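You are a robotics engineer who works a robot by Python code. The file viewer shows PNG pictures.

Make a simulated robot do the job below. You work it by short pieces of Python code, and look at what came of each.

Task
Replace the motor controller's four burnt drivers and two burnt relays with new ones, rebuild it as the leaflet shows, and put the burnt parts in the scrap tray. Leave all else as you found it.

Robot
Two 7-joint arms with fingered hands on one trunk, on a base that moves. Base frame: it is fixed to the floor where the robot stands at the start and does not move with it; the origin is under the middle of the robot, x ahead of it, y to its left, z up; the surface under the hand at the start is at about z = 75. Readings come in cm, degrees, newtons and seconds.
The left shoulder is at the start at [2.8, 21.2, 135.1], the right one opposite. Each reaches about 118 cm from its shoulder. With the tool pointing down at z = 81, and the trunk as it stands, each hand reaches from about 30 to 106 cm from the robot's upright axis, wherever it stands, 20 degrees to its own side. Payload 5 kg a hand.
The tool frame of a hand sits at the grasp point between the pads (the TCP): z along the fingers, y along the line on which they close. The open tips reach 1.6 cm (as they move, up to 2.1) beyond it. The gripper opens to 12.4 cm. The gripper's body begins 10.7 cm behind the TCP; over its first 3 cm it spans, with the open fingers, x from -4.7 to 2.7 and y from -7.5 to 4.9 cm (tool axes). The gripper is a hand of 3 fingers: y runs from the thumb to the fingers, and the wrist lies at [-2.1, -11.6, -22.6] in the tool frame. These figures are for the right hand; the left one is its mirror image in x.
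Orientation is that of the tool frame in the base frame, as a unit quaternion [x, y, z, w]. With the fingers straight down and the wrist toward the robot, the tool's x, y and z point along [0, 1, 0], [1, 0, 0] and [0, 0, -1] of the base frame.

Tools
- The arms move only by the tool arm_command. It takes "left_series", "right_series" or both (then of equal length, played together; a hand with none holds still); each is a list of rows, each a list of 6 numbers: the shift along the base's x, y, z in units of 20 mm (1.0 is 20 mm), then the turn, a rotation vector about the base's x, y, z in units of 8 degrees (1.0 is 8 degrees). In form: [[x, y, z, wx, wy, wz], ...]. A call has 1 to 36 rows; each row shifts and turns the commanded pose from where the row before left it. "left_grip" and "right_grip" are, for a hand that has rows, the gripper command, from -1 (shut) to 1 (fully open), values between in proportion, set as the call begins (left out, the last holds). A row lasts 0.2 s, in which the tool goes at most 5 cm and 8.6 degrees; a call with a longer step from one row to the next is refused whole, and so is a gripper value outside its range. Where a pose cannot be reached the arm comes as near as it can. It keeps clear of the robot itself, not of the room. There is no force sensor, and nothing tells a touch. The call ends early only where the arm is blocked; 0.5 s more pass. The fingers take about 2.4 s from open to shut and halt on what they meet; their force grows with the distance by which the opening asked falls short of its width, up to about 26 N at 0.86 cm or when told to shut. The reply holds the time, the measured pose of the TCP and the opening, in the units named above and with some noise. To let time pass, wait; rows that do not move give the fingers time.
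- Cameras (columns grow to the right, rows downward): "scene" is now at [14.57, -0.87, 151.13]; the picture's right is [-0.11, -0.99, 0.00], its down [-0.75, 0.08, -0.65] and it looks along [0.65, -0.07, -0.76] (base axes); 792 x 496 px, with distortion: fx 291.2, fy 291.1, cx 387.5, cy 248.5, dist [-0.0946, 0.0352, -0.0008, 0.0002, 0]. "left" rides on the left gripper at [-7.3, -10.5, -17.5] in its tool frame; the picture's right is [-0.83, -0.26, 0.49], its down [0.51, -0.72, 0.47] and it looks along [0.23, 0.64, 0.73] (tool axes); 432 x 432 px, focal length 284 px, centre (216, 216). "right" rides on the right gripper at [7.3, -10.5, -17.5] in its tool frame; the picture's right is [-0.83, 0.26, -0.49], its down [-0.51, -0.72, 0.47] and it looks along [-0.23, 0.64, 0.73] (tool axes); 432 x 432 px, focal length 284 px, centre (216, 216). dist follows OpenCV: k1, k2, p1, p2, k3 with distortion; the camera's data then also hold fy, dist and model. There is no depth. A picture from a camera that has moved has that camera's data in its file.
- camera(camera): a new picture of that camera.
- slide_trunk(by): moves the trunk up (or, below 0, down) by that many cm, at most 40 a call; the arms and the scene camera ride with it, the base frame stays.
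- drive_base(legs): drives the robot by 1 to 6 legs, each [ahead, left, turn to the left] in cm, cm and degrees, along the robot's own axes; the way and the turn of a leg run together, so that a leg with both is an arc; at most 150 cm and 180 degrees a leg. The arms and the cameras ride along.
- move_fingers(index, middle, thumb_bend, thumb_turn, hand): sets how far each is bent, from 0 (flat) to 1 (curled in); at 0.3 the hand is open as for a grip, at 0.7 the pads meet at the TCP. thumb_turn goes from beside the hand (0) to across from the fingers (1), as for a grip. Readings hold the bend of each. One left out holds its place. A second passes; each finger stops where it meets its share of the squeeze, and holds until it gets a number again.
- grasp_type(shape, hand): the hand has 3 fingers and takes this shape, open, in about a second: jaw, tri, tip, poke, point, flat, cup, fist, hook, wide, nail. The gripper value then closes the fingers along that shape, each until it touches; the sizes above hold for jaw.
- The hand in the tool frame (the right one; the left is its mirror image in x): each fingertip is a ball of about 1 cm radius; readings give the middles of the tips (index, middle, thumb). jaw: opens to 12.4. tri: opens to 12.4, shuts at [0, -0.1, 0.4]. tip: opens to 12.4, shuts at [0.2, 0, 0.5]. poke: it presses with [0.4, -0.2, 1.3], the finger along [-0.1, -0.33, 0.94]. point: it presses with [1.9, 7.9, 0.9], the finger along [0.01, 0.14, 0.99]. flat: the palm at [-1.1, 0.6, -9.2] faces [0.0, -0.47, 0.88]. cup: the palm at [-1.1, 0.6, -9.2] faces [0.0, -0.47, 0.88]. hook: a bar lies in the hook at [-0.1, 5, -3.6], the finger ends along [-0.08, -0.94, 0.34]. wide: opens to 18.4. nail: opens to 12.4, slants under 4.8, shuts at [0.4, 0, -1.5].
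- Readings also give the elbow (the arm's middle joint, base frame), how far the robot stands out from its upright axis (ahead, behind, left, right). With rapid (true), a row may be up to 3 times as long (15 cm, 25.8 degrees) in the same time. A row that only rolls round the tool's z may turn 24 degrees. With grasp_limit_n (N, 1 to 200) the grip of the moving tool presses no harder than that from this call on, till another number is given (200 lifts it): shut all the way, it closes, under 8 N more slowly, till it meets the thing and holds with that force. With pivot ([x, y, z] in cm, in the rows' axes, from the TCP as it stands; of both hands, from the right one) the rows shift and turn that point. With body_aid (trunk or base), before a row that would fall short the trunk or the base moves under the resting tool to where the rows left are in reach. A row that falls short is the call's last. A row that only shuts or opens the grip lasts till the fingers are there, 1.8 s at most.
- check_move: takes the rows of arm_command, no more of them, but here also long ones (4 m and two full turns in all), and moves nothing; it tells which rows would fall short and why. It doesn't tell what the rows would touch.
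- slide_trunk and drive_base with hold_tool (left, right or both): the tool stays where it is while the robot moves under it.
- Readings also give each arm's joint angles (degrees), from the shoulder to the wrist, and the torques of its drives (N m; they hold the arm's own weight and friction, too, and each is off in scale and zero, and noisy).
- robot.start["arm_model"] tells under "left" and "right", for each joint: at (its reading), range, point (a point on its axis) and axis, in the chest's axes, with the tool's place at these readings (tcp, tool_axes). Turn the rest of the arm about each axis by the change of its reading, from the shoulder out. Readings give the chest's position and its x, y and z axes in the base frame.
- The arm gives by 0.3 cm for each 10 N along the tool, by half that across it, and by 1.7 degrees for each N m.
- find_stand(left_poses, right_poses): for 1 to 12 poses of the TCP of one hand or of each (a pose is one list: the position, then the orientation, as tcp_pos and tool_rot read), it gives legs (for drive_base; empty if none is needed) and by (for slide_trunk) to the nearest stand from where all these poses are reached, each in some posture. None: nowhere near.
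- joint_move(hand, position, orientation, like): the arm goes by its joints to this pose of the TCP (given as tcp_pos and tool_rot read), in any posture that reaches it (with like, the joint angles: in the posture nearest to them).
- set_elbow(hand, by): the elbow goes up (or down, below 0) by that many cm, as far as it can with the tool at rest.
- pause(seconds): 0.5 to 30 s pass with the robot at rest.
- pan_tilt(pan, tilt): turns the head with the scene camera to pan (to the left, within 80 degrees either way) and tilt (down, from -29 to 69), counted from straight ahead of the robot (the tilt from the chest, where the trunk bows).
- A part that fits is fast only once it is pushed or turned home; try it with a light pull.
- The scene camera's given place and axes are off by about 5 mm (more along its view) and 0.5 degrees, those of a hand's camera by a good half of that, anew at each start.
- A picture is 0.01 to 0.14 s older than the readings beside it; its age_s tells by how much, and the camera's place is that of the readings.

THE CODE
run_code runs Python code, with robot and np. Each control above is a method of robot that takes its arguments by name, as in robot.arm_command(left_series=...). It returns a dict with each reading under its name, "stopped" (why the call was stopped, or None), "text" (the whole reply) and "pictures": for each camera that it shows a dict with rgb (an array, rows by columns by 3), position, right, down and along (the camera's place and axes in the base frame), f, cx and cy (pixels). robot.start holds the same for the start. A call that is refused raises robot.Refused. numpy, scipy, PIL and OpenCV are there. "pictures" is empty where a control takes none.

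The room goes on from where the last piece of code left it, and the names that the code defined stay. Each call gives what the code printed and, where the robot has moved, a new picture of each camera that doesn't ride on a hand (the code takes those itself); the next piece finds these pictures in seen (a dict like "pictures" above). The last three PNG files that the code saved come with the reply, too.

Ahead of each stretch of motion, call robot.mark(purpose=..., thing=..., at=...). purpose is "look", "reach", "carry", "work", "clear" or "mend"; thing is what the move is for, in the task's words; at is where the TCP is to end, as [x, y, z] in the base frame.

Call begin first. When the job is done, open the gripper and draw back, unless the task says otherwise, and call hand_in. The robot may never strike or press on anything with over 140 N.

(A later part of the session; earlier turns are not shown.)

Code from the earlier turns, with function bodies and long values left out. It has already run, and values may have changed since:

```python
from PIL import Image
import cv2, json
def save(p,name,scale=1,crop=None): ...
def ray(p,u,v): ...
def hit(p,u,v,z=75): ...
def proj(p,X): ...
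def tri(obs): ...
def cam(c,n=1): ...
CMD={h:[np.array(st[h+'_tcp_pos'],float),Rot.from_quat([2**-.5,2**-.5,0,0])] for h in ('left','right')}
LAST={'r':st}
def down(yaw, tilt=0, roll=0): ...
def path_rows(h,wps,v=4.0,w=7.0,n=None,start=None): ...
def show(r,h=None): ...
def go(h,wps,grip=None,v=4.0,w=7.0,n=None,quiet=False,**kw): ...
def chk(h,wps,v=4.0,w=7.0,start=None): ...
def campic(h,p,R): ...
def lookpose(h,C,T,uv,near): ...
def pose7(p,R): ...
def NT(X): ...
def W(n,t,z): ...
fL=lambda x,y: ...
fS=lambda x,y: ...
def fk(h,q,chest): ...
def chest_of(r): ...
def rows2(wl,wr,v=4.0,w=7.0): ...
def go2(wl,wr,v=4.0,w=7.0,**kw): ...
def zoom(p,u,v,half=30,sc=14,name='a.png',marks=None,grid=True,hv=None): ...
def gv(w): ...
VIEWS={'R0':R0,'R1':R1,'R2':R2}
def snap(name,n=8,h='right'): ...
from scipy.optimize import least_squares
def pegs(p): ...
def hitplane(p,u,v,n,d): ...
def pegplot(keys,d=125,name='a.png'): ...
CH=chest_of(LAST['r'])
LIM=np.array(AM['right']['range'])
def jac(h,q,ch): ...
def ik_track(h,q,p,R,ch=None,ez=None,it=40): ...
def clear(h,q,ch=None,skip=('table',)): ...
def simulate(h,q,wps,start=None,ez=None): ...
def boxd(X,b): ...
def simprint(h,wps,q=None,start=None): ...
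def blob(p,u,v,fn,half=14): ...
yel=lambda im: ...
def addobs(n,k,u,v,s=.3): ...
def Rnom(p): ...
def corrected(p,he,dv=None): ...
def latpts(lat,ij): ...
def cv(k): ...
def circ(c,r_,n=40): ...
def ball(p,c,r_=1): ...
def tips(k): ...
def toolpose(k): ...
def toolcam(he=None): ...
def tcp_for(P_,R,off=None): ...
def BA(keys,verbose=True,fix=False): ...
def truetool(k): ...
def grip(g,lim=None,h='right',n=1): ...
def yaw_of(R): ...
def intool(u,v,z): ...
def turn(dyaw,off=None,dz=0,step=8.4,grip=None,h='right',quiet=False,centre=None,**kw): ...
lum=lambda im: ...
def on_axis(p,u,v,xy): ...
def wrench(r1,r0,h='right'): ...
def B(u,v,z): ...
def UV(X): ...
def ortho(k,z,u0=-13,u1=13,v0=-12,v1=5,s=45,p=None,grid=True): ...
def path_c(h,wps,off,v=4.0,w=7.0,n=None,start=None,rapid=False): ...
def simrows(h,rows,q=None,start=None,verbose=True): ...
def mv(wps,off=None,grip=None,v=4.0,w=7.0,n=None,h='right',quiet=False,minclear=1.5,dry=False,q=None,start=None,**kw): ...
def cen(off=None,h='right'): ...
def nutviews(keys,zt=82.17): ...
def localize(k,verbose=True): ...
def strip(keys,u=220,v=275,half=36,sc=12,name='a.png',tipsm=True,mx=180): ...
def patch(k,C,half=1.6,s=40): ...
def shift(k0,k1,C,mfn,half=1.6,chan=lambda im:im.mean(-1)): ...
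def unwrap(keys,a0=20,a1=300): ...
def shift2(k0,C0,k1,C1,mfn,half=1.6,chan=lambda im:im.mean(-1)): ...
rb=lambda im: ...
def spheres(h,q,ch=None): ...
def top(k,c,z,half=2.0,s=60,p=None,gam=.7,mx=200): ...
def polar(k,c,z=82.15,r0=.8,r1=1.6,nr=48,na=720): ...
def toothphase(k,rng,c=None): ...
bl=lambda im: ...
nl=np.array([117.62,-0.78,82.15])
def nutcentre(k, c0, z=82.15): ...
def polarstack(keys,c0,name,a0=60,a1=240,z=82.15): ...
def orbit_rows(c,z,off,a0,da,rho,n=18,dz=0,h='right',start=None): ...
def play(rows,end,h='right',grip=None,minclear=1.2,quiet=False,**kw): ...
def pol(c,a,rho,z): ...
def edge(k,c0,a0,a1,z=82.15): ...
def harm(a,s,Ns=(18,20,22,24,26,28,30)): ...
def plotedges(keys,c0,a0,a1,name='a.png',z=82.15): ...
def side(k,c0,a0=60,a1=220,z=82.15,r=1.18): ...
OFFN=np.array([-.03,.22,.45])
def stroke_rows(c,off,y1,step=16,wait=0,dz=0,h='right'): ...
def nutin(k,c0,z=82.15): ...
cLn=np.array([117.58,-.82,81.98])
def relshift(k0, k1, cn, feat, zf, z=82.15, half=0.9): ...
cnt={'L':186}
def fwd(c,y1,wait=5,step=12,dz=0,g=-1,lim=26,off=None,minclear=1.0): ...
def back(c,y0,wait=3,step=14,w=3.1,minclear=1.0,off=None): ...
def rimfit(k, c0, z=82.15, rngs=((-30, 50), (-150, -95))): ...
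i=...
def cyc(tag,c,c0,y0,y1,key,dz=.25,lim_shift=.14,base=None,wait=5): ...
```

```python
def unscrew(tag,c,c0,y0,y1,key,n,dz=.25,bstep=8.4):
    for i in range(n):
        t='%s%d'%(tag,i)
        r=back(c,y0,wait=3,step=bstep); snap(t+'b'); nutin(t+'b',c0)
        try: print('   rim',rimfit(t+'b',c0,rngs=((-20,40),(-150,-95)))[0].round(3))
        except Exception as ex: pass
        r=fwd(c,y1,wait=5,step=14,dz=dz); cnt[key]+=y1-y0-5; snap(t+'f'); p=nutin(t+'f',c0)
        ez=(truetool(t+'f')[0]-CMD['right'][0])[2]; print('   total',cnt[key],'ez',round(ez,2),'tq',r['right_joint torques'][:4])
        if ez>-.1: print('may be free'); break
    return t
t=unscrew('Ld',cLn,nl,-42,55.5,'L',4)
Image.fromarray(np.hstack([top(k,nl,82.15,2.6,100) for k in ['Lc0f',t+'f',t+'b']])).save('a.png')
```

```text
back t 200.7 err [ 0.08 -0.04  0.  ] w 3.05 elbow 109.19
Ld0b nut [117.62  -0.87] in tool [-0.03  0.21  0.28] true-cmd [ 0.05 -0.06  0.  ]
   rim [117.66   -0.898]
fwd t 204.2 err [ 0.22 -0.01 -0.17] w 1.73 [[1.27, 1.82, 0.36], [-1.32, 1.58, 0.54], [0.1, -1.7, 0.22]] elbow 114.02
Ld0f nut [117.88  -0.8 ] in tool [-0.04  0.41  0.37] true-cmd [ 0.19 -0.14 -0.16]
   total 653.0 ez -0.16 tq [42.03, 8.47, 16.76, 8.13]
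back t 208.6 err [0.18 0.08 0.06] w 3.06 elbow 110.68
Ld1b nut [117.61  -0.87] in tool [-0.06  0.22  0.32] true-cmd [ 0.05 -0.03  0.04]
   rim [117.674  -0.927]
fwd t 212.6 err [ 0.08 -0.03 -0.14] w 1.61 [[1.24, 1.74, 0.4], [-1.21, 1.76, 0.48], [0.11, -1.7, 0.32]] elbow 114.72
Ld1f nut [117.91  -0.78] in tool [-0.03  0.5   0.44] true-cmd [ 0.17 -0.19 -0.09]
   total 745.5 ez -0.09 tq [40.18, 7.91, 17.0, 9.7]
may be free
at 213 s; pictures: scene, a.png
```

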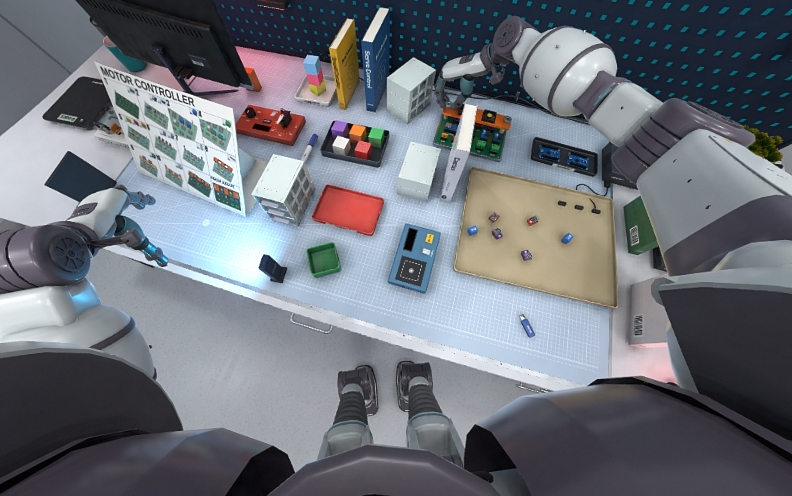

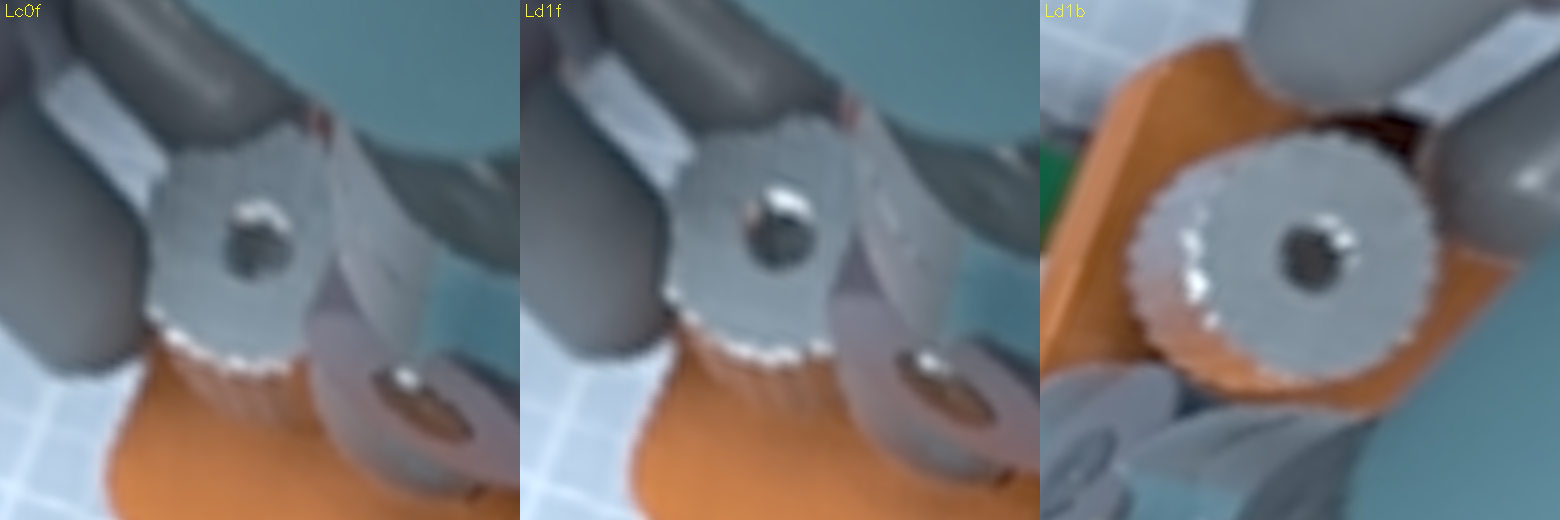

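```python
r=mv([(cen(OFFN)+[0,0,.3],None)],off=OFFN,minclear=1.0); snap('Le'); nutin('Le',nl)
Image.fromarray(np.hstack([top(k,nl,82.15,3.5,100) for k in ['Ld1f','Le']])).save('a.png')
```

```text
sim rows 1 min clear (1.7, 'cab2', 21) at 0 ikerr 0.0 limit margin [ 98.  60.  81.  54.  68.  62. 120.] end q [ 72.  37. -66.  56.  96. -53. -52.] elbow [ 72.8   7.8 115.3]
right t 212.9 tcp [117.51, -1.01, 82.57] err [ 0.08 -0.03 -0.41] [-0.  -0.1  0.2] w 1.58 elbow [70.54, -20.6, 115.05] q [71.5, 37.0, -66.2, 55.9, 96.2, -52.4, -52.2]
   tips [1.17, 1.94, 0.36] [0.11, -1.7, 0.32] tq [44.21, 8.37, 18.85, 9.22, 2.79, -0.31, 0.74]
Le nut [117.83  -0.74] in tool [-0.03  0.46  0.43] true-cmd [ 0.11 -0.12 -0.4 ]
at 213 s; pictures: scene, a.png
```

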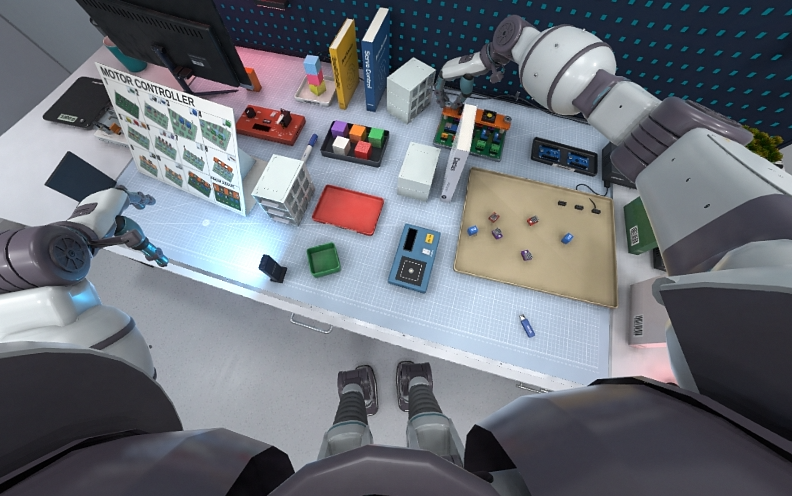

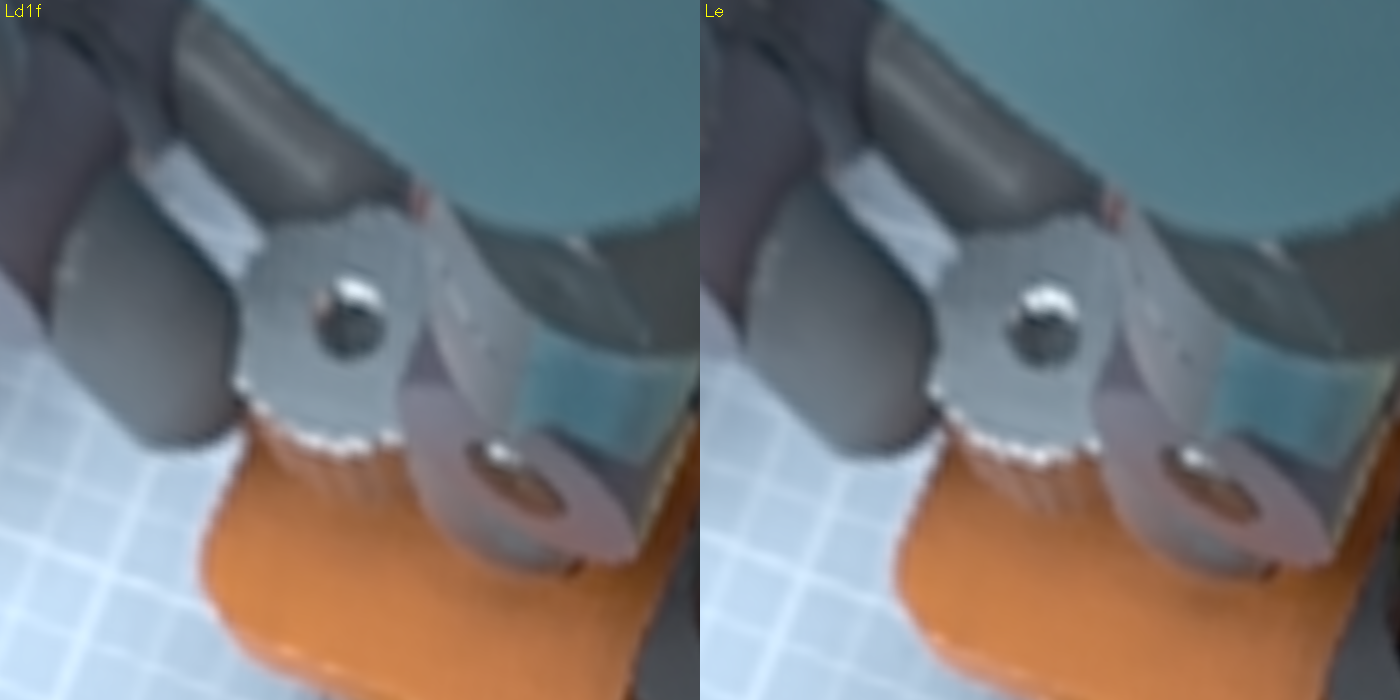

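```python
cLn=np.array([117.58,-.82,82.0])
r=back(cLn,-30,wait=3,step=8.4); rF=r; snap('Lf0'); nutin('Lf0',nl); print(r['right_fingertips'])
TH=np.array([-.02,-2.68,.3]); cL=np.array([117.58,-.80])
rows,e=orbit_rows(cL,82.1,TH,150,24,1.86,n=30); r=play(rows,e); snap('Lf1'); print(wrench(r,rF)[0])
rows,e=orbit_rows(cL,82.1,TH,174,4.5,1.86); r=play(rows,e); snap('Lf2'); print(wrench(r,rF)[0])
plotedges(['Lf0','Lf1','Lf2'],nl,-95,45,'b.png',z=82.35)
Image.fromarray(np.hstack([top(k,nl,82.35,2.6,100) for k in ['Lf0','Lf1','Lf2']])).save('a.png')
```

```text
back t 217.1 err [0.23 0.02 0.09] w 3.01 elbow 113.07
Lf0 nut [117.65  -0.9 ] in tool [-0.08  0.27  0.34] true-cmd [ 0.05 -0.02  0.04]
[[1.19, 2.51, 0.59], [-1.21, 2.58, 0.48], [-0.04, -2.57, 0.41]]
sim rows 2 min clear (2.9, 'book', 0) at 1 ikerr 0.0 limit margin [101.  59.  78.  70. 136.  47.  98.] end q [ 69.  37. -69.  74.  28. -68.  74.] elbow [ 71.7   7.9 113.1]
right t 218.0 tcp [118.07, -1.85, 82.38] err [ 0.01  0.08 -0.02] [0.1 0.5 0. ] w 3.17 elbow [69.63, -19.99, 113.25] q [69.2, 36.4, -69.9, 74.0, 28.8, -68.1, 74.4]
   tips [[1.19, 2.51, 0.59], [-1.21, 2.58, 0.48], [-0.04, -2.9, 0.37]] tq [38.03, 11.03, 17.35, 4.37, -1.61, 0.11, 0.45]
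[ 3.53 -1.73 -1.96 -0.02  0.03 -0.07]
sim rows 1 min clear (2.9, 'book', 0) at 0 ikerr 0.0 limit margin [101.  60.  77.  70. 136.  47.  97.] end q [ 69.  37. -70.  74.  28. -68.  75.] elbow [ 71.8   7.7 113.4]
right t 218.7 tcp [118.09, -1.88, 82.4] err [0.04 0.19 0.  ] [0.  0.4 0. ] w 3.1 elbow [69.74, -19.97, 113.4] q [69.1, 36.6, -69.8, 74.1, 28.7, -68.1, 74.4]
   tips [[1.19, 2.51, 0.59], [-1.21, 2.58, 0.48], [0.02, -2.86, 0.41]] tq [39.05, 11.07, 18.72, 4.27, -1.89, 0.19, 0.32]
[ 5.27 -2.04 -0.76 -0.08  0.36  0.01]
Lf0 [0.32 0.59 1.34 1.98 1.45 0.54 0.33] phase20 0.4 phase24 10.6
Lf1 [0.12 0.12 0.83 1.28 0.75 0.33 0.11] phase20 5.4 phase24 11.2
Lf2 [0.4  0.12 0.58 0.99 0.54 0.19 0.35] phase20 11.7 phase24 11.5
at 219 s; pictures: scene, b.png, a.png
```

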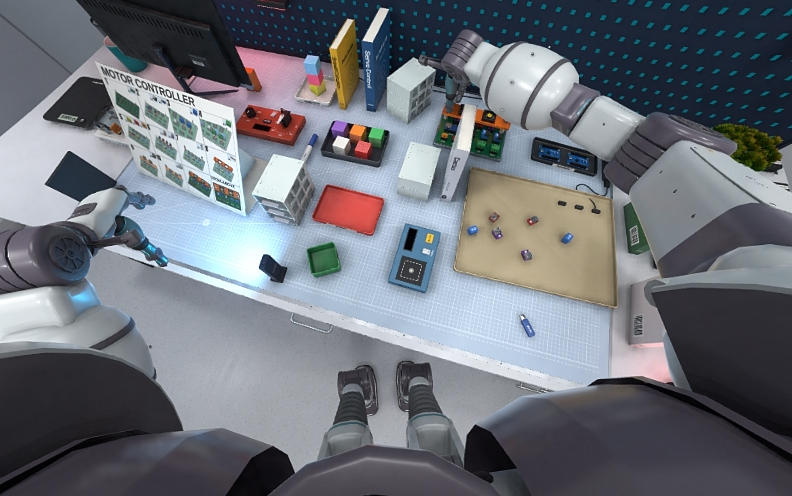

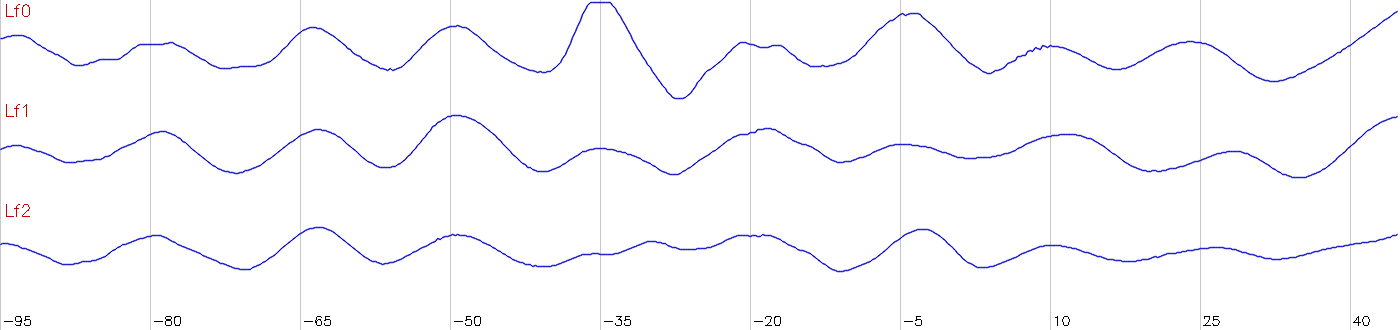

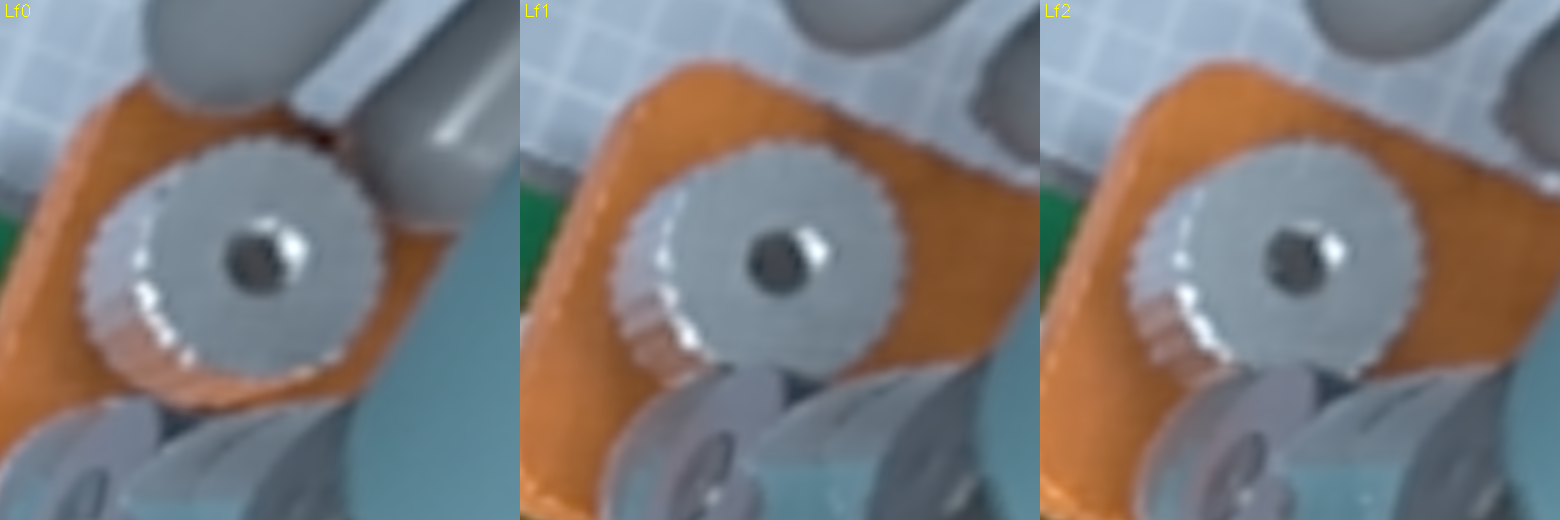

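```python
def orbit2(c,z,off,a0,da,ry,rx,n=20,dz=0,h='right'):
    p,R=CMD[h]; y=yaw_of(R); N=max(1,int(round(abs(da)/360*n))); o=R.apply(off); P=[p]
    for i in range(1,N+1):
        a=np.radians(a0+da*i/N); rho=rx+(ry-rx)*np.cos(a-np.radians(y))**2
        P.append(np.array([c[0]+rho*np.cos(a),c[1]+rho*np.sin(a),z+dz*i/N])-o)
    P=np.array(P); return np.c_[np.diff(P,axis=0)/2,np.zeros((N,3))],[P[-1],R]
rows,e=orbit2(cL,82.1,TH,178.5,360,1.72,1.86); r=play(rows,e); snap('Lf3'); print(wrench(r,rF)[0])
plotedges(['Lf2','Lf3'],nl,-95,45,'b.png',z=82.35)
for k in ['Lf2','Lf3']: print(rimfit(k,nl,82.35,rngs=((-100,40),))[0].round(3))
Image.fromarray(np.hstack([top(k,nl,82.35,3.5,100) for k in ['Lf2','Lf3']])).save('a.png')
```

```text
sim rows 20 min clear (2.0, 'cab2', 18) at 12 ikerr 0.01 limit margin [ 99.  56.  77.  64. 134.  47.  97.] end q [ 69.  37. -70.  74.  28. -68.  75.] elbow [ 71.8   7.8 113.3]
right t 223.2 tcp [118.18, -1.81, 82.4] err [0.02 0.27 0.  ] [-0.1  0.4  0. ] w 3.08 elbow [69.53, -19.94, 113.09] q [68.9, 36.4, -69.2, 74.1, 28.4, -68.3, 74.1]
   tips [[1.19, 2.51, 0.59], [-1.21, 2.58, 0.48], [-0.23, -2.73, 0.38]] tq [38.54, 11.65, 18.63, 4.68, -1.8, 0.17, 0.47]
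[ 2.02 -2.57 -0.13  0.15 -0.31  0.07]
Lf2 [0.4  0.12 0.58 0.99 0.54 0.19 0.35] phase20 11.7 phase24 11.5
Lf3 [0.36 0.29 0.48 1.21 0.87 0.22 0.09] phase20 8.7 phase24 11.8
[117.615  -0.786]
[117.631  -0.836]
at 223 s; pictures: scene, b.png, a.png
```

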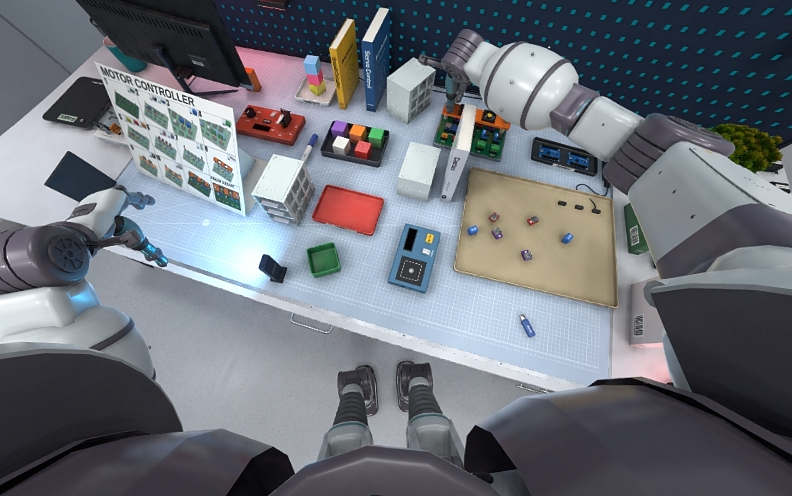

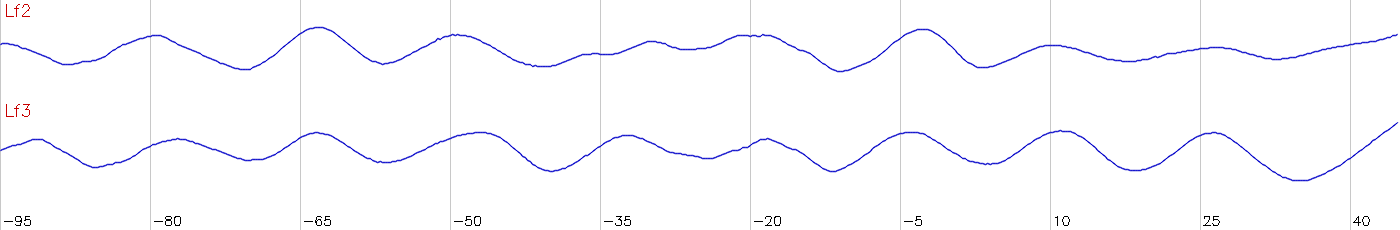

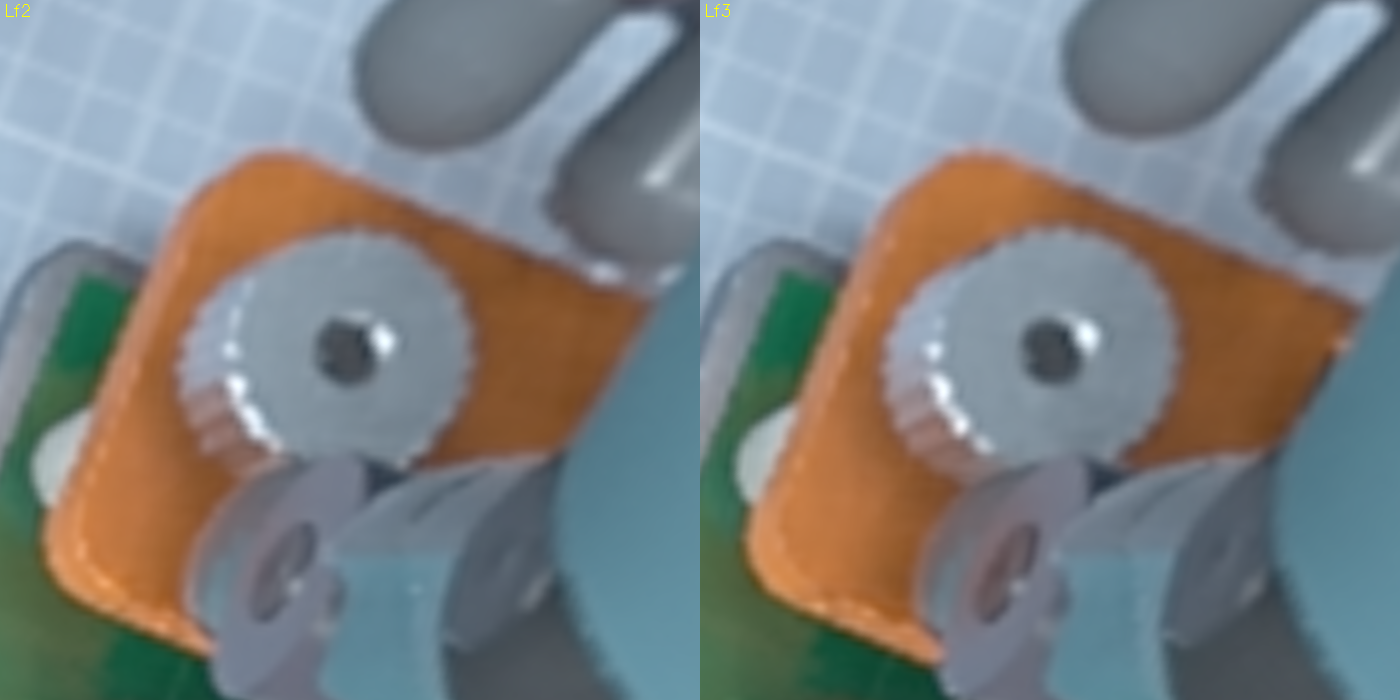

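```python
def bridge_corner(k,c0,z=80.8,name=None):
    # end edge and back edge of the bridge's left end, as lines, by the orange mask
    p=cv(k); ub=np.array([np.cos(np.radians(66.7)),np.sin(np.radians(66.7))]); vb=np.array([ub[1],-ub[0]])
    def prof(P):
        uv=proj(p,P.reshape(-1,3)).reshape(P.shape[:2]+(2,)).astype(np.float32); im=cv2.remap(p['rgbf'].astype(np.float32),uv[...,0],uv[...,1],cv2.INTER_LINEAR); return im
    s=np.linspace(.6,2.6,101); out=[]
    for v in (1.3,1.6):
        P=np.array([[np.r_[c0[:2]+ub*a+vb*(v+d),z] for a in s] for d in np.linspace(-.15,.15,5)]); g=prof(P).mean(0); g=g[:,0]-g[:,2]
        hi=g.max(); lo=g[-12:].mean(); i=np.where(g>(hi+lo)/2)[0][-1]; out.append(s[i]+.02*(g[i]-(hi+lo)/2)/(g[i]-g[min(i+1,100)]+1e-6))
    return np.mean(out)
ub=np.array([np.cos(np.radians(66.7)),np.sin(np.radians(66.7))])
for k in ['L17','L21','L31','L35','L37','Lb0','Ld0b','Ld1b']:
    rim=rimfit(k,nl,rngs=((-20,40),(-150,-95)))[0]; e_=bridge_corner(k,nl); a,s=edge(k,nl,-95,45); zz=harm(a,s)
    print(k,'rim u',round((rim-nl[:2])@ub,3),'edge u',round(e_,3),'diff',round(e_-(rim-nl[:2])@ub,3),'phase',round((-np.degrees(np.angle(zz[3]))/24)%15,1))
Image.fromarray(np.hstack([top(k,nl,82.15,3.5,100) for k in ['L21','Ld1b']])).save('a.png')
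```

```text
L17 rim u -0.025 edge u 1.725 diff 1.75 phase 11.4
L21 rim u 0.007 edge u 1.773 diff 1.766 phase 13.0
L31 rim u -0.037 edge u 1.74 diff 1.777 phase 11.3
L35 rim u -0.055 edge u 1.735 diff 1.791 phase 3.5
L37 rim u -0.048 edge u 1.712 diff 1.76 phase 3.1
Lb0 rim u -0.07 edge u 1.71 diff 1.78 phase 11.3
Ld0b rim u -0.093 edge u 1.726 diff 1.819 phase 14.5
Ld1b rim u -0.114 edge u 1.725 diff 1.839 phase 3.8
at 223 s; pictures: a.png
```

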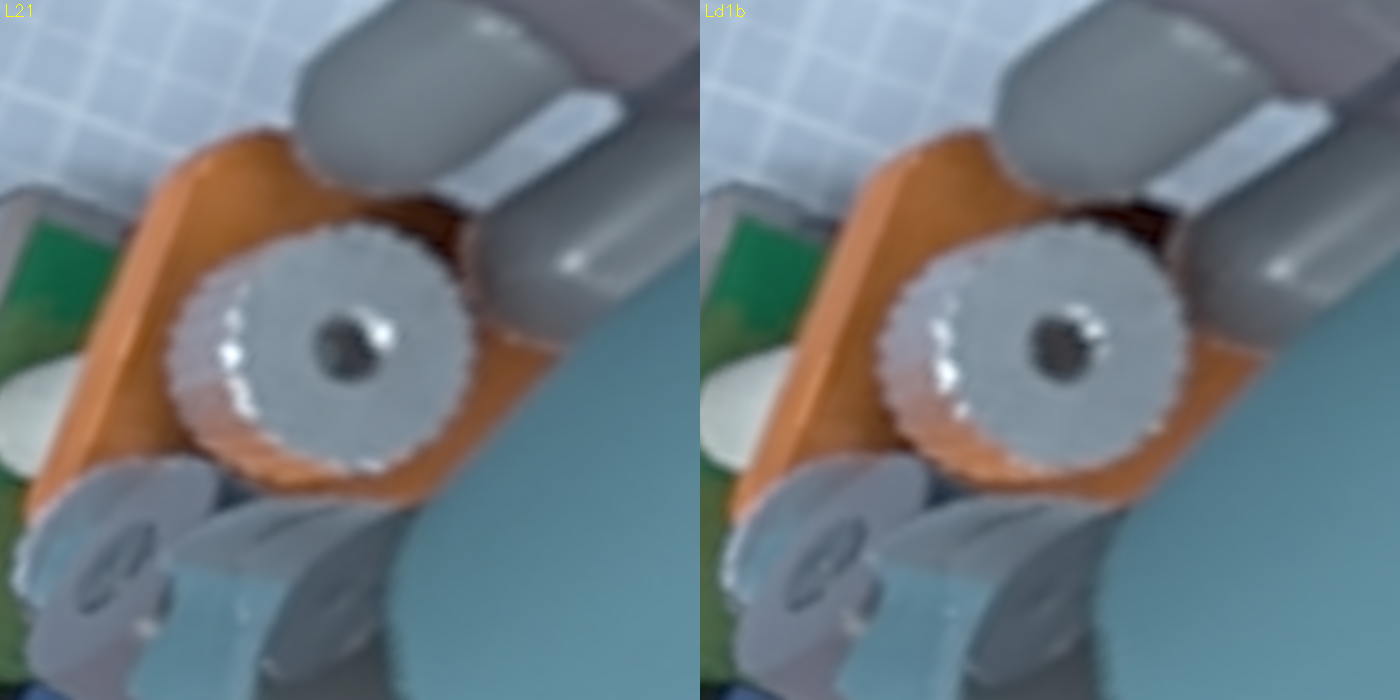

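```python
def ezof(k): return (truetool(k)[0]-VIEWS[k]['cmd'][0])[2]
def unscrew(tag,c,c0,y0,y1,key,n,dz=.3,first_back=True,thr=-.08):
    for i in range(n):
        t='%s%d'%(tag,i)
        if i or first_back:
            r=back(c,y0,wait=3,step=13 if LAST['r']['right_elbow'][2]>113.5 else 8.4); snap(t+'b',4); nutin(t+'b',c0); print('   clear',clear('right',r['right_joint angles']))
        r=fwd(c,y1,wait=4,step=14,dz=dz); cnt[key]+=y1-y0-5; snap(t+'f',4); p=nutin(t+'f',c0)
        print('   total',cnt[key],'ez',round(ezof(t+'f'),2),'tq',r['right_joint torques'][:4])
        if ezof(t+'f')>thr: print('may be free'); break
    return t
cLn=np.array([117.58,-.82,82.05])
r=mv([(cLn,down(-42))],off=OFFN,minclear=1.0,v=1.0)
t=unscrew('Lg',cLn,nl,-42,55.5,'L',4,first_back=False)
Image.fromarray(np.hstack([top(k,nl,82.15,2.6,100) for k in ['Lc0f',t+'f']])).save('a.png')
```

```text
sim rows 2 min clear (3.0, 'book', 5) at 1 ikerr 0.0 limit margin [101.  57.  78.  70. 138.  38.  87.] end q [ 68.  34. -68.  74.  25. -77.  85.] elbow [ 71.9  10.3 112.3]
right t 224.1 tcp [117.55, -0.53, 82.62] err [0.11 0.12 0.12] [-0.1  0.3 -0.1] w 3.04 elbow [70.57, -17.73, 112.53] q [68.8, 33.3, -68.8, 73.3, 25.4, -77.4, 85.1]
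   tips [1.19, 2.51, 0.59] [0.15, -2.14, 0.19] tq [38.0, 8.17, 17.04, 6.79, -1.1, -0.33, 0.34]
fwd t 227.4 err [ 0.12  0.01 -0.24] w 1.5 [[1.29, 1.6, 0.48], [-1.31, 1.6, 0.37], [0.05, -1.61, 0.28]] elbow 115.93
Lg0f nut [117.9   -0.73] in tool [-0.11  0.39  0.39] true-cmd [ 0.15 -0.   -0.26]
   total 838.0 ez -0.26 tq [41.57, 12.18, 18.42, 5.43]
back t 231.1 err [0.21 0.01 0.15] w 3.21 elbow 111.28
Lg1b nut [117.63  -0.93] in tool [-0.24  0.29  0.39] true-cmd [0.14 0.09 0.04]
   clear (2.5, 'book', 5)
fwd t 234.6 err [ 0.1   0.06 -0.17] w 1.49 [[1.27, 1.48, 0.41], [-1.31, 1.61, 0.42], [-0.03, -1.67, 0.28]] elbow 115.46
Lg1f nut [117.96  -0.69] in tool [-0.26  0.51  0.49] true-cmd [ 0.03  0.02 -0.16]
   total 930.5 ez -0.16 tq [43.06, 11.09, 19.36, 6.04]
back t 238.5 err [0.22 0.05 0.  ] w 3.27 elbow 111.41
Lg2b nut [117.62  -0.96] in tool [-0.27  0.35  0.35] true-cmd [0.1  0.13 0.  ]
   clear (2.6, 'book', 5)
fwd t 242.0 err [ 0.1   0.09 -0.21] w 1.38 [[1.24, 1.45, 0.55], [-1.34, 1.62, 0.55], [0.1, -1.83, 0.27]] elbow 115.45
Lg2f nut [117.93  -0.72] in tool [-0.26  0.43  0.38] true-cmd [ 0.04  0.06 -0.27]
   total 1023.0 ez -0.27 tq [44.64, 10.64, 18.94, 5.45]
back t 245.9 err [ 0.04  0.12 -0.06] w 3.1 elbow 111.08
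Lg3b nut [117.62  -0.99] in tool [-0.3   0.4   0.41] true-cmd [0.09 0.15 0.06]
   clear (2.8, 'book', 5)
fwd t 249.7 err [-0.02  0.17 -0.39] w 1.52 [[1.23, 1.56, 0.42], [-1.29, 1.73, 0.53], [0.11, -1.66, 0.29]] elbow 115.51
Lg3f nut [117.98  -0.67] in tool [-0.32  0.54  0.38] true-cmd [-0.02  0.05 -0.28]
   total 1115.5 ez -0.28 tq [44.14, 9.15, 19.47, 6.47]
at 250 s; pictures: scene, a.png
```

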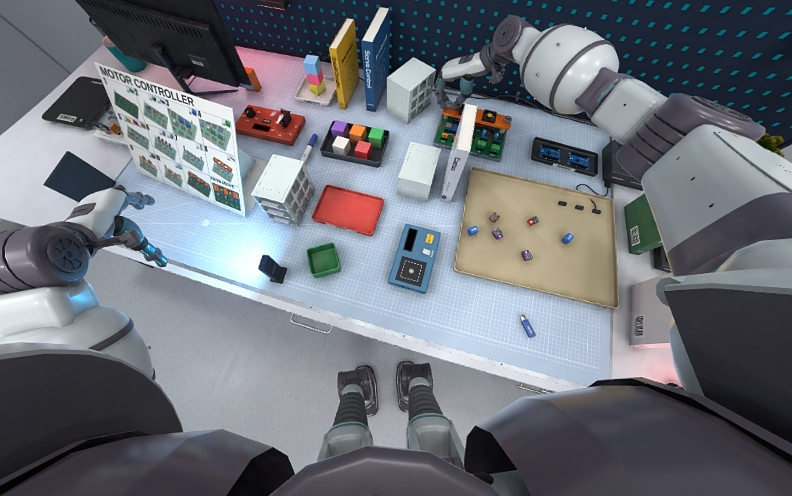

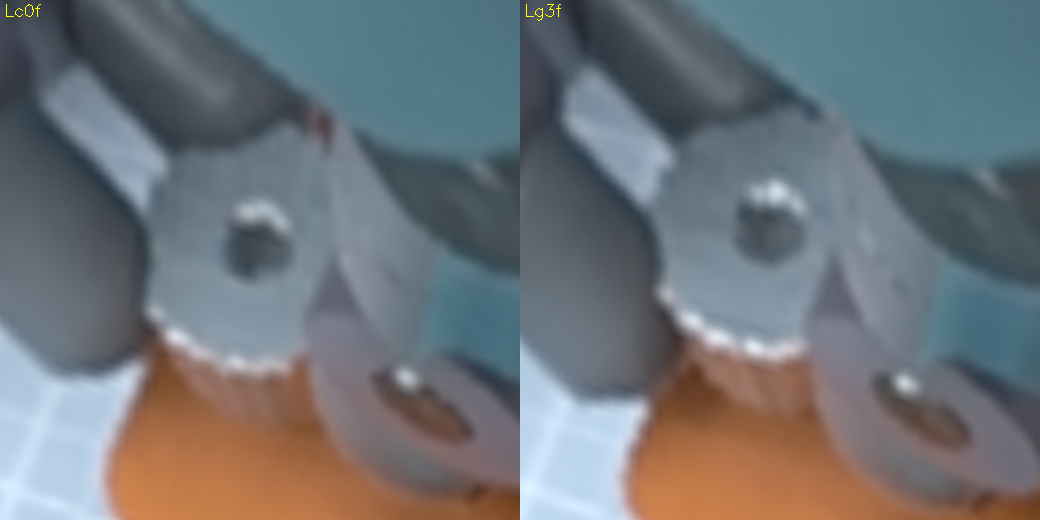

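```python
r=LAST['r']; print(r["right joints allow a turn about the tool's z of"], r['chest position'], CH[0] if isinstance(CH,(tuple,list)) else CH)
for ys in (range(56,111,6),range(56,-85,-8)):
    q=np.array(r['right_joint angles'],float)
    for y in ys:
        R=down(y); p=tcp_for([117.58,-.82,82.3],R,OFFN); q,e=ik_track('right',q,p,R)
        print(y,round(e,2),clear('right',q),q.round(),'margin',np.minimum(q-LIM[:,0],LIM[:,1]-q).min().round(),'elbow z',fk('right',q,CH)[2][3][2].round(1))
```

```text
[180.0, -40.0] [33.68, 26.9, 135.52] [ 33.5   27.06 135.6 ]
56 0.01 (1.7, 'cab2', 21) [ 73.  37. -69.  56.  98. -52. -53.] margin 54.0 elbow z 115.8
62 0.0 (1.8, 'cab2', 21) [ 73.  36. -68.  52. 101. -56. -61.] margin 50.0 elbow z 115.7
68 0.0 (1.9, 'cab2', 18) [ 74.  34. -67.  48. 103. -61. -69.] margin 46.0 elbow z 115.8
74 0.0 (1.9, 'cab2', 18) [ 75.  31. -67.  43. 105. -65. -77.] margin 41.0 elbow z 116.1
80 0.0 (1.9, 'cab2', 18) [ 76.  29. -66.  38. 106. -70. -85.] margin 36.0 elbow z 116.5
86 0.0 (2.0, 'cab2', 18) [ 78.  26. -67.  31. 106. -75. -92.] margin 29.0 elbow z 117.1
92 0.0 (2.1, 'cab2', 18) [  80.   22.  -67.   23.  106.  -80. -101.] margin 21.0 elbow z 118.0
98 0.38 (2.4, 'cab2', 18) [  83.   13.  -67.    5.  106.  -85. -114.] margin 3.0 elbow z 120.2
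104 1.24 (2.9, 'cab2', 18) [  84.   13.  -68.    5.  105.  -88. -119.] margin 3.0 elbow z 120.3
110 2.03 (3.5, 'cab2', 18) [  84.   13.  -69.    5.  104.  -91. -123.] margin 3.0 elbow z 120.5
56 0.01 (1.7, 'cab2', 21) [ 73.  37. -69.  56.  98. -52. -53.] margin 54.0 elbow z 115.8
48 0.0 (1.7, 'cab2', 21) [ 73.  39. -71.  60.  94. -47. -41.] margin 58.0 elbow z 116.1
40 0.0 (1.8, 'cab2', 21) [ 73.  41. -73.  64.  87. -42. -27.] margin 62.0 elbow z 116.6
32 0.0 (1.8, 'book', 14) [ 74.  42. -76.  68.  79. -39. -11.] margin 65.0 elbow z 117.1
24 0.0 (1.5, 'book', 14) [ 74.  43. -77.  71.  69. -39.   5.] margin 66.0 elbow z 117.4
16 0.0 (2.2, 'book', 14) [ 74.  43. -78.  73.  59. -40.  21.] margin 66.0 elbow z 117.2
8 0.0 (2.6, 'cab2', 21) [ 73.  43. -77.  75.  50. -44.  34.] margin 66.0 elbow z 116.8
0 0.0 (3.0, 'cab2', 21) [ 72.  42. -76.  76.  43. -48.  46.] margin 65.0 elbow z 116.2
-8 0.01 (2.5, 'book', 0) [ 71.  41. -75.  77.  38. -54.  56.] margin 61.0 elbow z 115.5
-16 0.0 (2.3, 'book', 0) [ 71.  40. -74.  77.  34. -59.  64.] margin 56.0 elbow z 115.0
-24 0.0 (2.6, 'book', 0) [ 70.  38. -73.  77.  31. -65.  72.] margin 50.0 elbow z 114.4
-32 0.0 (3.4, 'book', 0) [ 70.  37. -72.  76.  29. -70.  79.] margin 45.0 elbow z 113.9
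-40 0.0 (3.6, 'book', 5) [ 70.  35. -71.  74.  27. -75.  85.] margin 40.0 elbow z 113.5
-48 0.0 (3.3, 'book', 5) [ 70.  33. -71.  72.  26. -80.  91.] margin 35.0 elbow z 113.1
-56 0.0 (3.2, 'book', 5) [ 70.  30. -70.  70.  26. -85.  96.] margin 30.0 elbow z 112.7
-64 0.0 (2.5, 'cab2', 19) [ 71.  28. -69.  67.  25. -90. 102.] margin 25.0 elbow z 112.5
-72 0.0 (2.0, 'cab2', 19) [ 71.  26. -67.  63.  25. -94. 107.] margin 21.0 elbow z 112.4
-80 0.0 (1.4, 'cab2', 19) [ 71.  23. -66.  59.  26. -97. 111.] margin 18.0 elbow z 112.4
at 250 s; pictures: none, as the robot has not moved
```

```python
def nuttri(ks,c0,z):
    A=np.zeros((3,3));b=np.zeros(3)
    for k in ks:
        c=np.r_[nutcentre(k,c0,z),z]; o=cv(k)['position']; d=(c-o)/np.linalg.norm(c-o); M=np.eye(3)-np.outer(d,d); A+=M; b+=M@o
    return np.linalg.solve(A,b)
print(nuttri(['L21','L30'],nl,82.15),nuttri(['L37','L36'],nl,82.15),nuttri(['Lg3b','Lg3f'],nl,82.4))
ZN={'L':82.43,'R':82.22}
def unscrew(tag,cxy,c0,y0,y1,key,n,dz=.3,first_back=True,thr=-.09,w=2.8,bstep=14,fstep=17):
    for i in range(n):
        t='%s%d'%(tag,i); c=np.r_[cxy,max(81.98,ZN[key]-.2)]
        if i or first_back:
            r=back(c,y0,wait=3,w=w,step=bstep if LAST['r']['right_elbow'][2]>113 else 8.4)
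        snap(t+'b',4); nutin(t+'b',c0,ZN[key]); cl=clear('right',LAST['r']['right_joint angles'])
        r=fwd(c,y1,wait=4,step=fstep,dz=dz); cnt[key]+=y1-y0-5; snap(t+'f',4); p=nutin(t+'f',c0,ZN[key])
        X=nuttri([t+'b',t+'f'],c0,ZN[key]); ZN[key]+=.085*(y1-y0-5)/360
        print('   total',cnt[key],'nut',X.round(2),'model z',round(ZN[key],2),'ez',round(ezof(t+'f'),2),'clear',cl,'tq',r['right_joint torques'][:4])
        if ezof(t+'f')>thr: print('may be free'); break
        if cl[0]<1.2: print('clearance low'); break
    return t
t=unscrew('Lh',[117.55,-.87],nl,-68,88,'L',2)
Image.fromarray(np.hstack([top(k,nl,ZN['L'],3.5,100) for k in [t+'b',t+'f']])).save('a.png')
```

```text
[117.663479    -0.77055355  82.22153751] [117.65783325  -0.8183938   82.24574936] [117.63282017  -0.75402254  82.56999474]
back t 253.6 err [ 0.21  0.1  -0.28] w 2.94 elbow 108.45
Lh0b nut [117.67  -0.83] in tool [-0.06  0.27  0.21] true-cmd [ 0.13  0.09 -0.04]
fwd t 258.2 err [-0.    0.15 -0.12] w 1.51 [[1.21, 1.49, 0.33], [-1.19, 1.68, 0.5], [0.0, -1.76, 0.35]] elbow 116.4
Lh0f nut [117.94  -0.39] in tool [-0.33  0.55  0.49] true-cmd [ 0.08  0.16 -0.06]
   total 1266.5 nut [117.75  -0.59  82.79] model z 82.47 ez -0.06 clear (1.6, 'book', 6) tq [42.92, 6.55, 9.79, 5.78]
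may be free
at 258 s; pictures: scene, a.png
```

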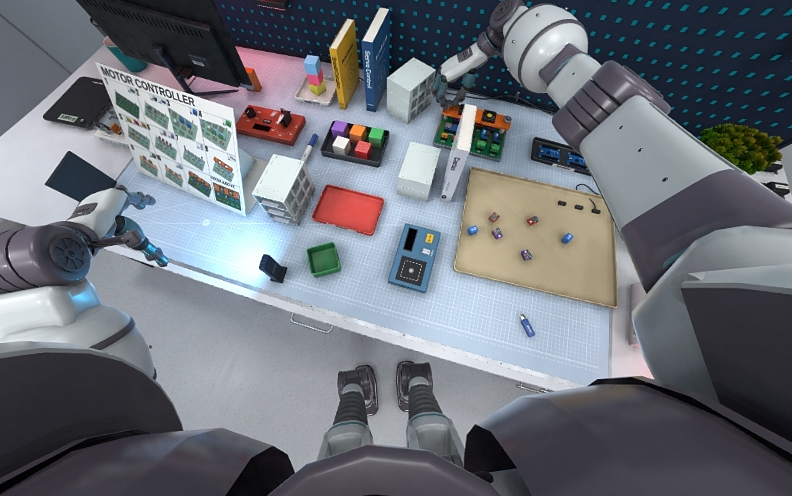

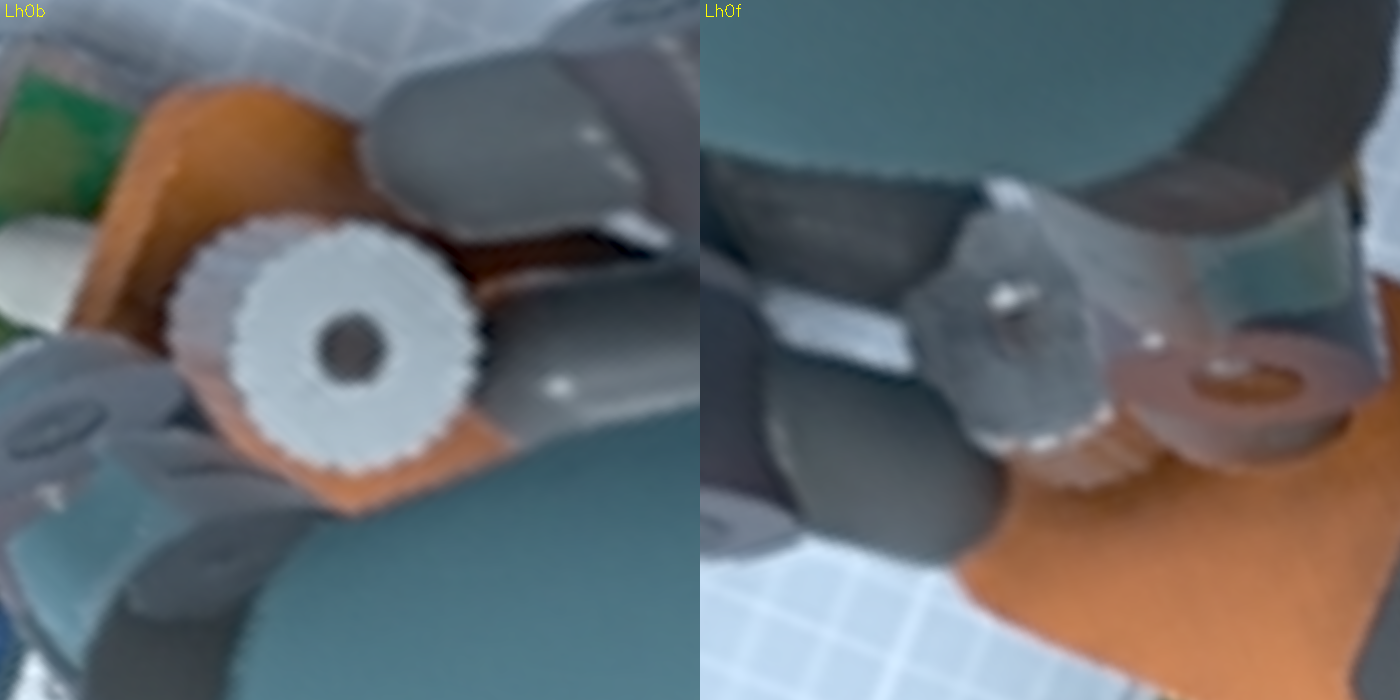

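```python
r=mv([(cen(OFFN)+[0,0,.3],None)],off=OFFN,minclear=1.0); snap('Li'); nutin('Li',nl,82.6)
Image.fromarray(np.hstack([top(k,nl,82.47,3.5,100) for k in ['Lh0f','Li']])).save('a.png')
```

```text
sim rows 1 min clear (2.1, 'cab2', 18) at 0 ikerr 0.0 limit margin [93. 47. 87. 28. 64. 37. 78.] end q [ 77.  24. -60.  30. 100. -78. -94.] elbow [ 74.8  18.6 116.6]
right t 258.8 tcp [117.57, -0.97, 83.25] err [ 0.06  0.12 -0.03] [-0.1  0.  -0.1] w 1.5 elbow [76.18, -11.18, 116.86] q [76.6, 24.5, -59.6, 30.6, 99.6, -77.7, -93.5]
   tips [1.21, 1.49, 0.33] [0.0, -1.76, 0.35] tq [42.76, 7.02, 10.17, 6.89, 1.63, -0.76, 0.35]
Li nut [117.93  -0.57] in tool [-0.43  0.52  0.7 ] true-cmd [-0.03  0.02  0.02]
at 259 s; pictures: scene, a.png
```

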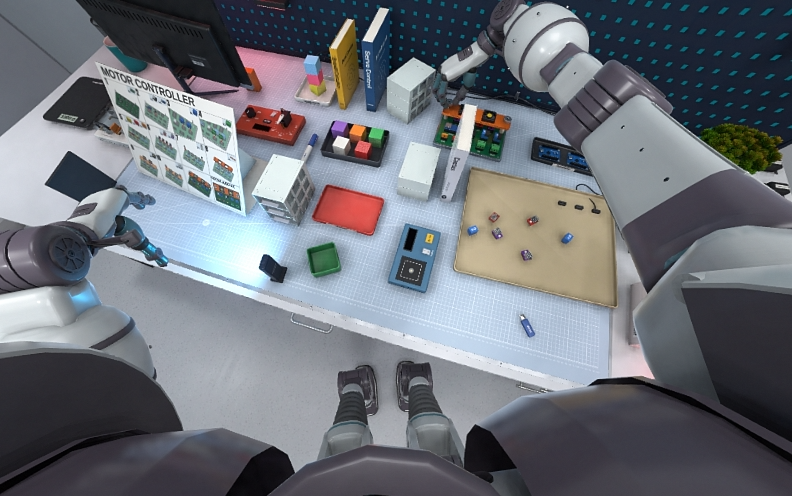

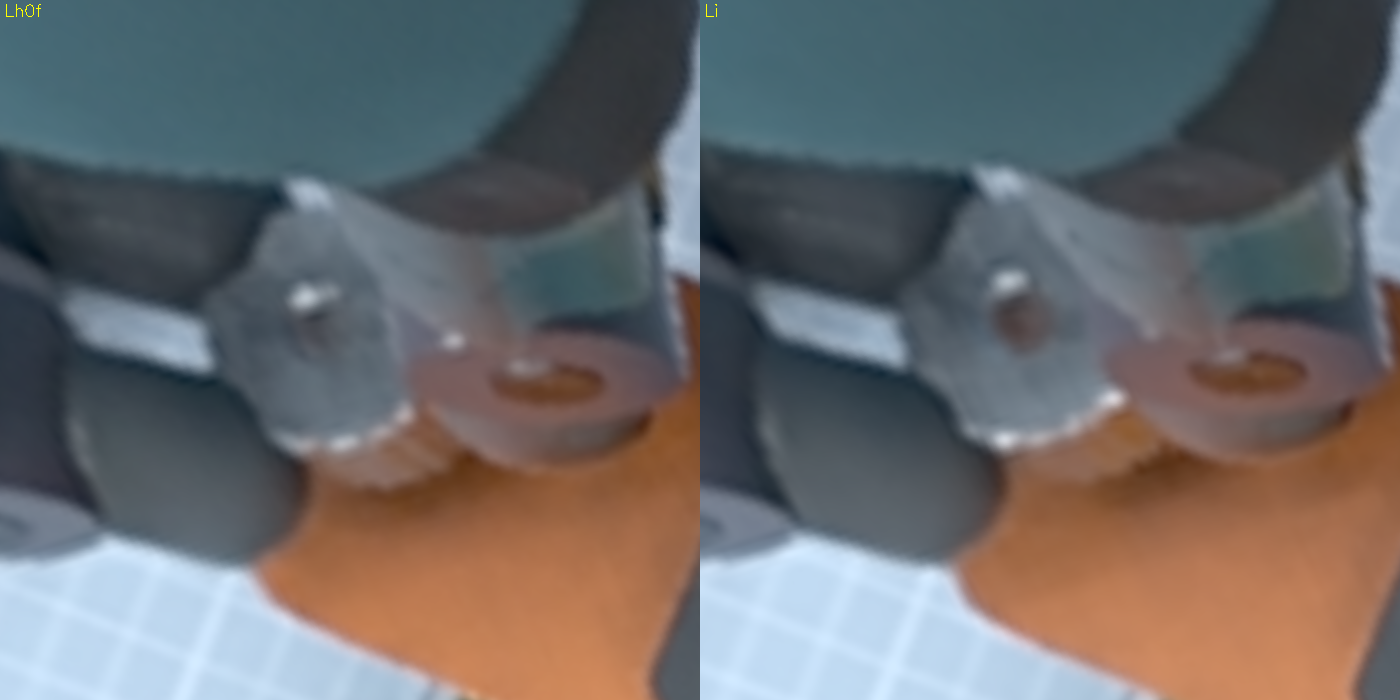

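```python
robot.mark(purpose='carry',thing='left knurled nut',at=(CMD['right'][0]+[0,0,1.7]).round(1).tolist())
r=mv([(cen(OFFN)+[0,0,1.7],None)],off=OFFN,minclear=1.0,v=.9); p=snap('Lj'); localize('Lj'); save(p,'r.png',2)
S=cam('scene',8); VIEWS['S1']=S
def plan(p,z,n0,n1,t0,t1,s=20,name='a.png'):
    ns=np.arange(n1,n0,-1/s); ts=np.arange(t1,t0,-1/s); T_,N_=np.meshgrid(ts,ns)
    X=N_[...,None]*np.array([.925,-.379,0])+T_[...,None]*np.array([.379,.925,0])+[0,0,z]; uv=proj(p,X.reshape(-1,3)).reshape(T_.shape+(2,)).astype(np.float32)
    im=cv2.remap(p['rgb'],uv[...,0],uv[...,1],cv2.INTER_CUBIC)
    for a in range(int(np.ceil(t0/5))*5,int(t1),5): x=int((t1-a)*s); cv2.line(im,(x,0),(x,10),(255,0,0),1); cv2.putText(im,str(a),(x-8,24),0,.45,(255,0,0),1)
    for a in range(int(np.ceil(n0/5))*5,int(n1),5): y=int((n1-a)*s); cv2.line(im,(0,y),(10,y),(255,0,0),1); cv2.putText(im,str(a),(12,y+4),0,.45,(255,0,0),1)
    if name: Image.fromarray(im).save(name)
    return im
plan(S,75.3,55,126,-15,58,16); print(W(80,20,75),NT(W(80,20,75)))
```

```text
sim rows 2 min clear (2.3, 'cab2', 18) at 0 ikerr 0.0 limit margin [93. 48. 88. 30. 64. 36. 79.] end q [ 77.  26. -59.  34. 100. -79. -92.] elbow [ 74.9  17.4 117. ]
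right t 259.6 tcp [117.54, -0.91, 84.98] err [0.03 0.18 0.  ] [-0.2 -0.1 -0.1] w 1.5 elbow [75.96, -12.17, 117.05] q [76.8, 26.0, -59.3, 34.0, 99.2, -78.2, -91.1]
   tips [1.21, 1.49, 0.33] [0.0, -1.76, 0.35] tq [42.78, 6.88, 11.52, 6.37, 1.62, -0.8, 0.37]
Lj pegs 4 rms 1.51 dv [-0.04 -0.04 -0.03 -0.06  0.04  0.12] true [117.54  -1.04  84.94] true-cmd [ 0.03  0.05 -0.04] [-0.43 -0.08  0.03]
[ 81.60590066 -11.85229839  75.        ] [80. 20. 75.]
at 260 s; pictures: scene, r.png, a.png
```

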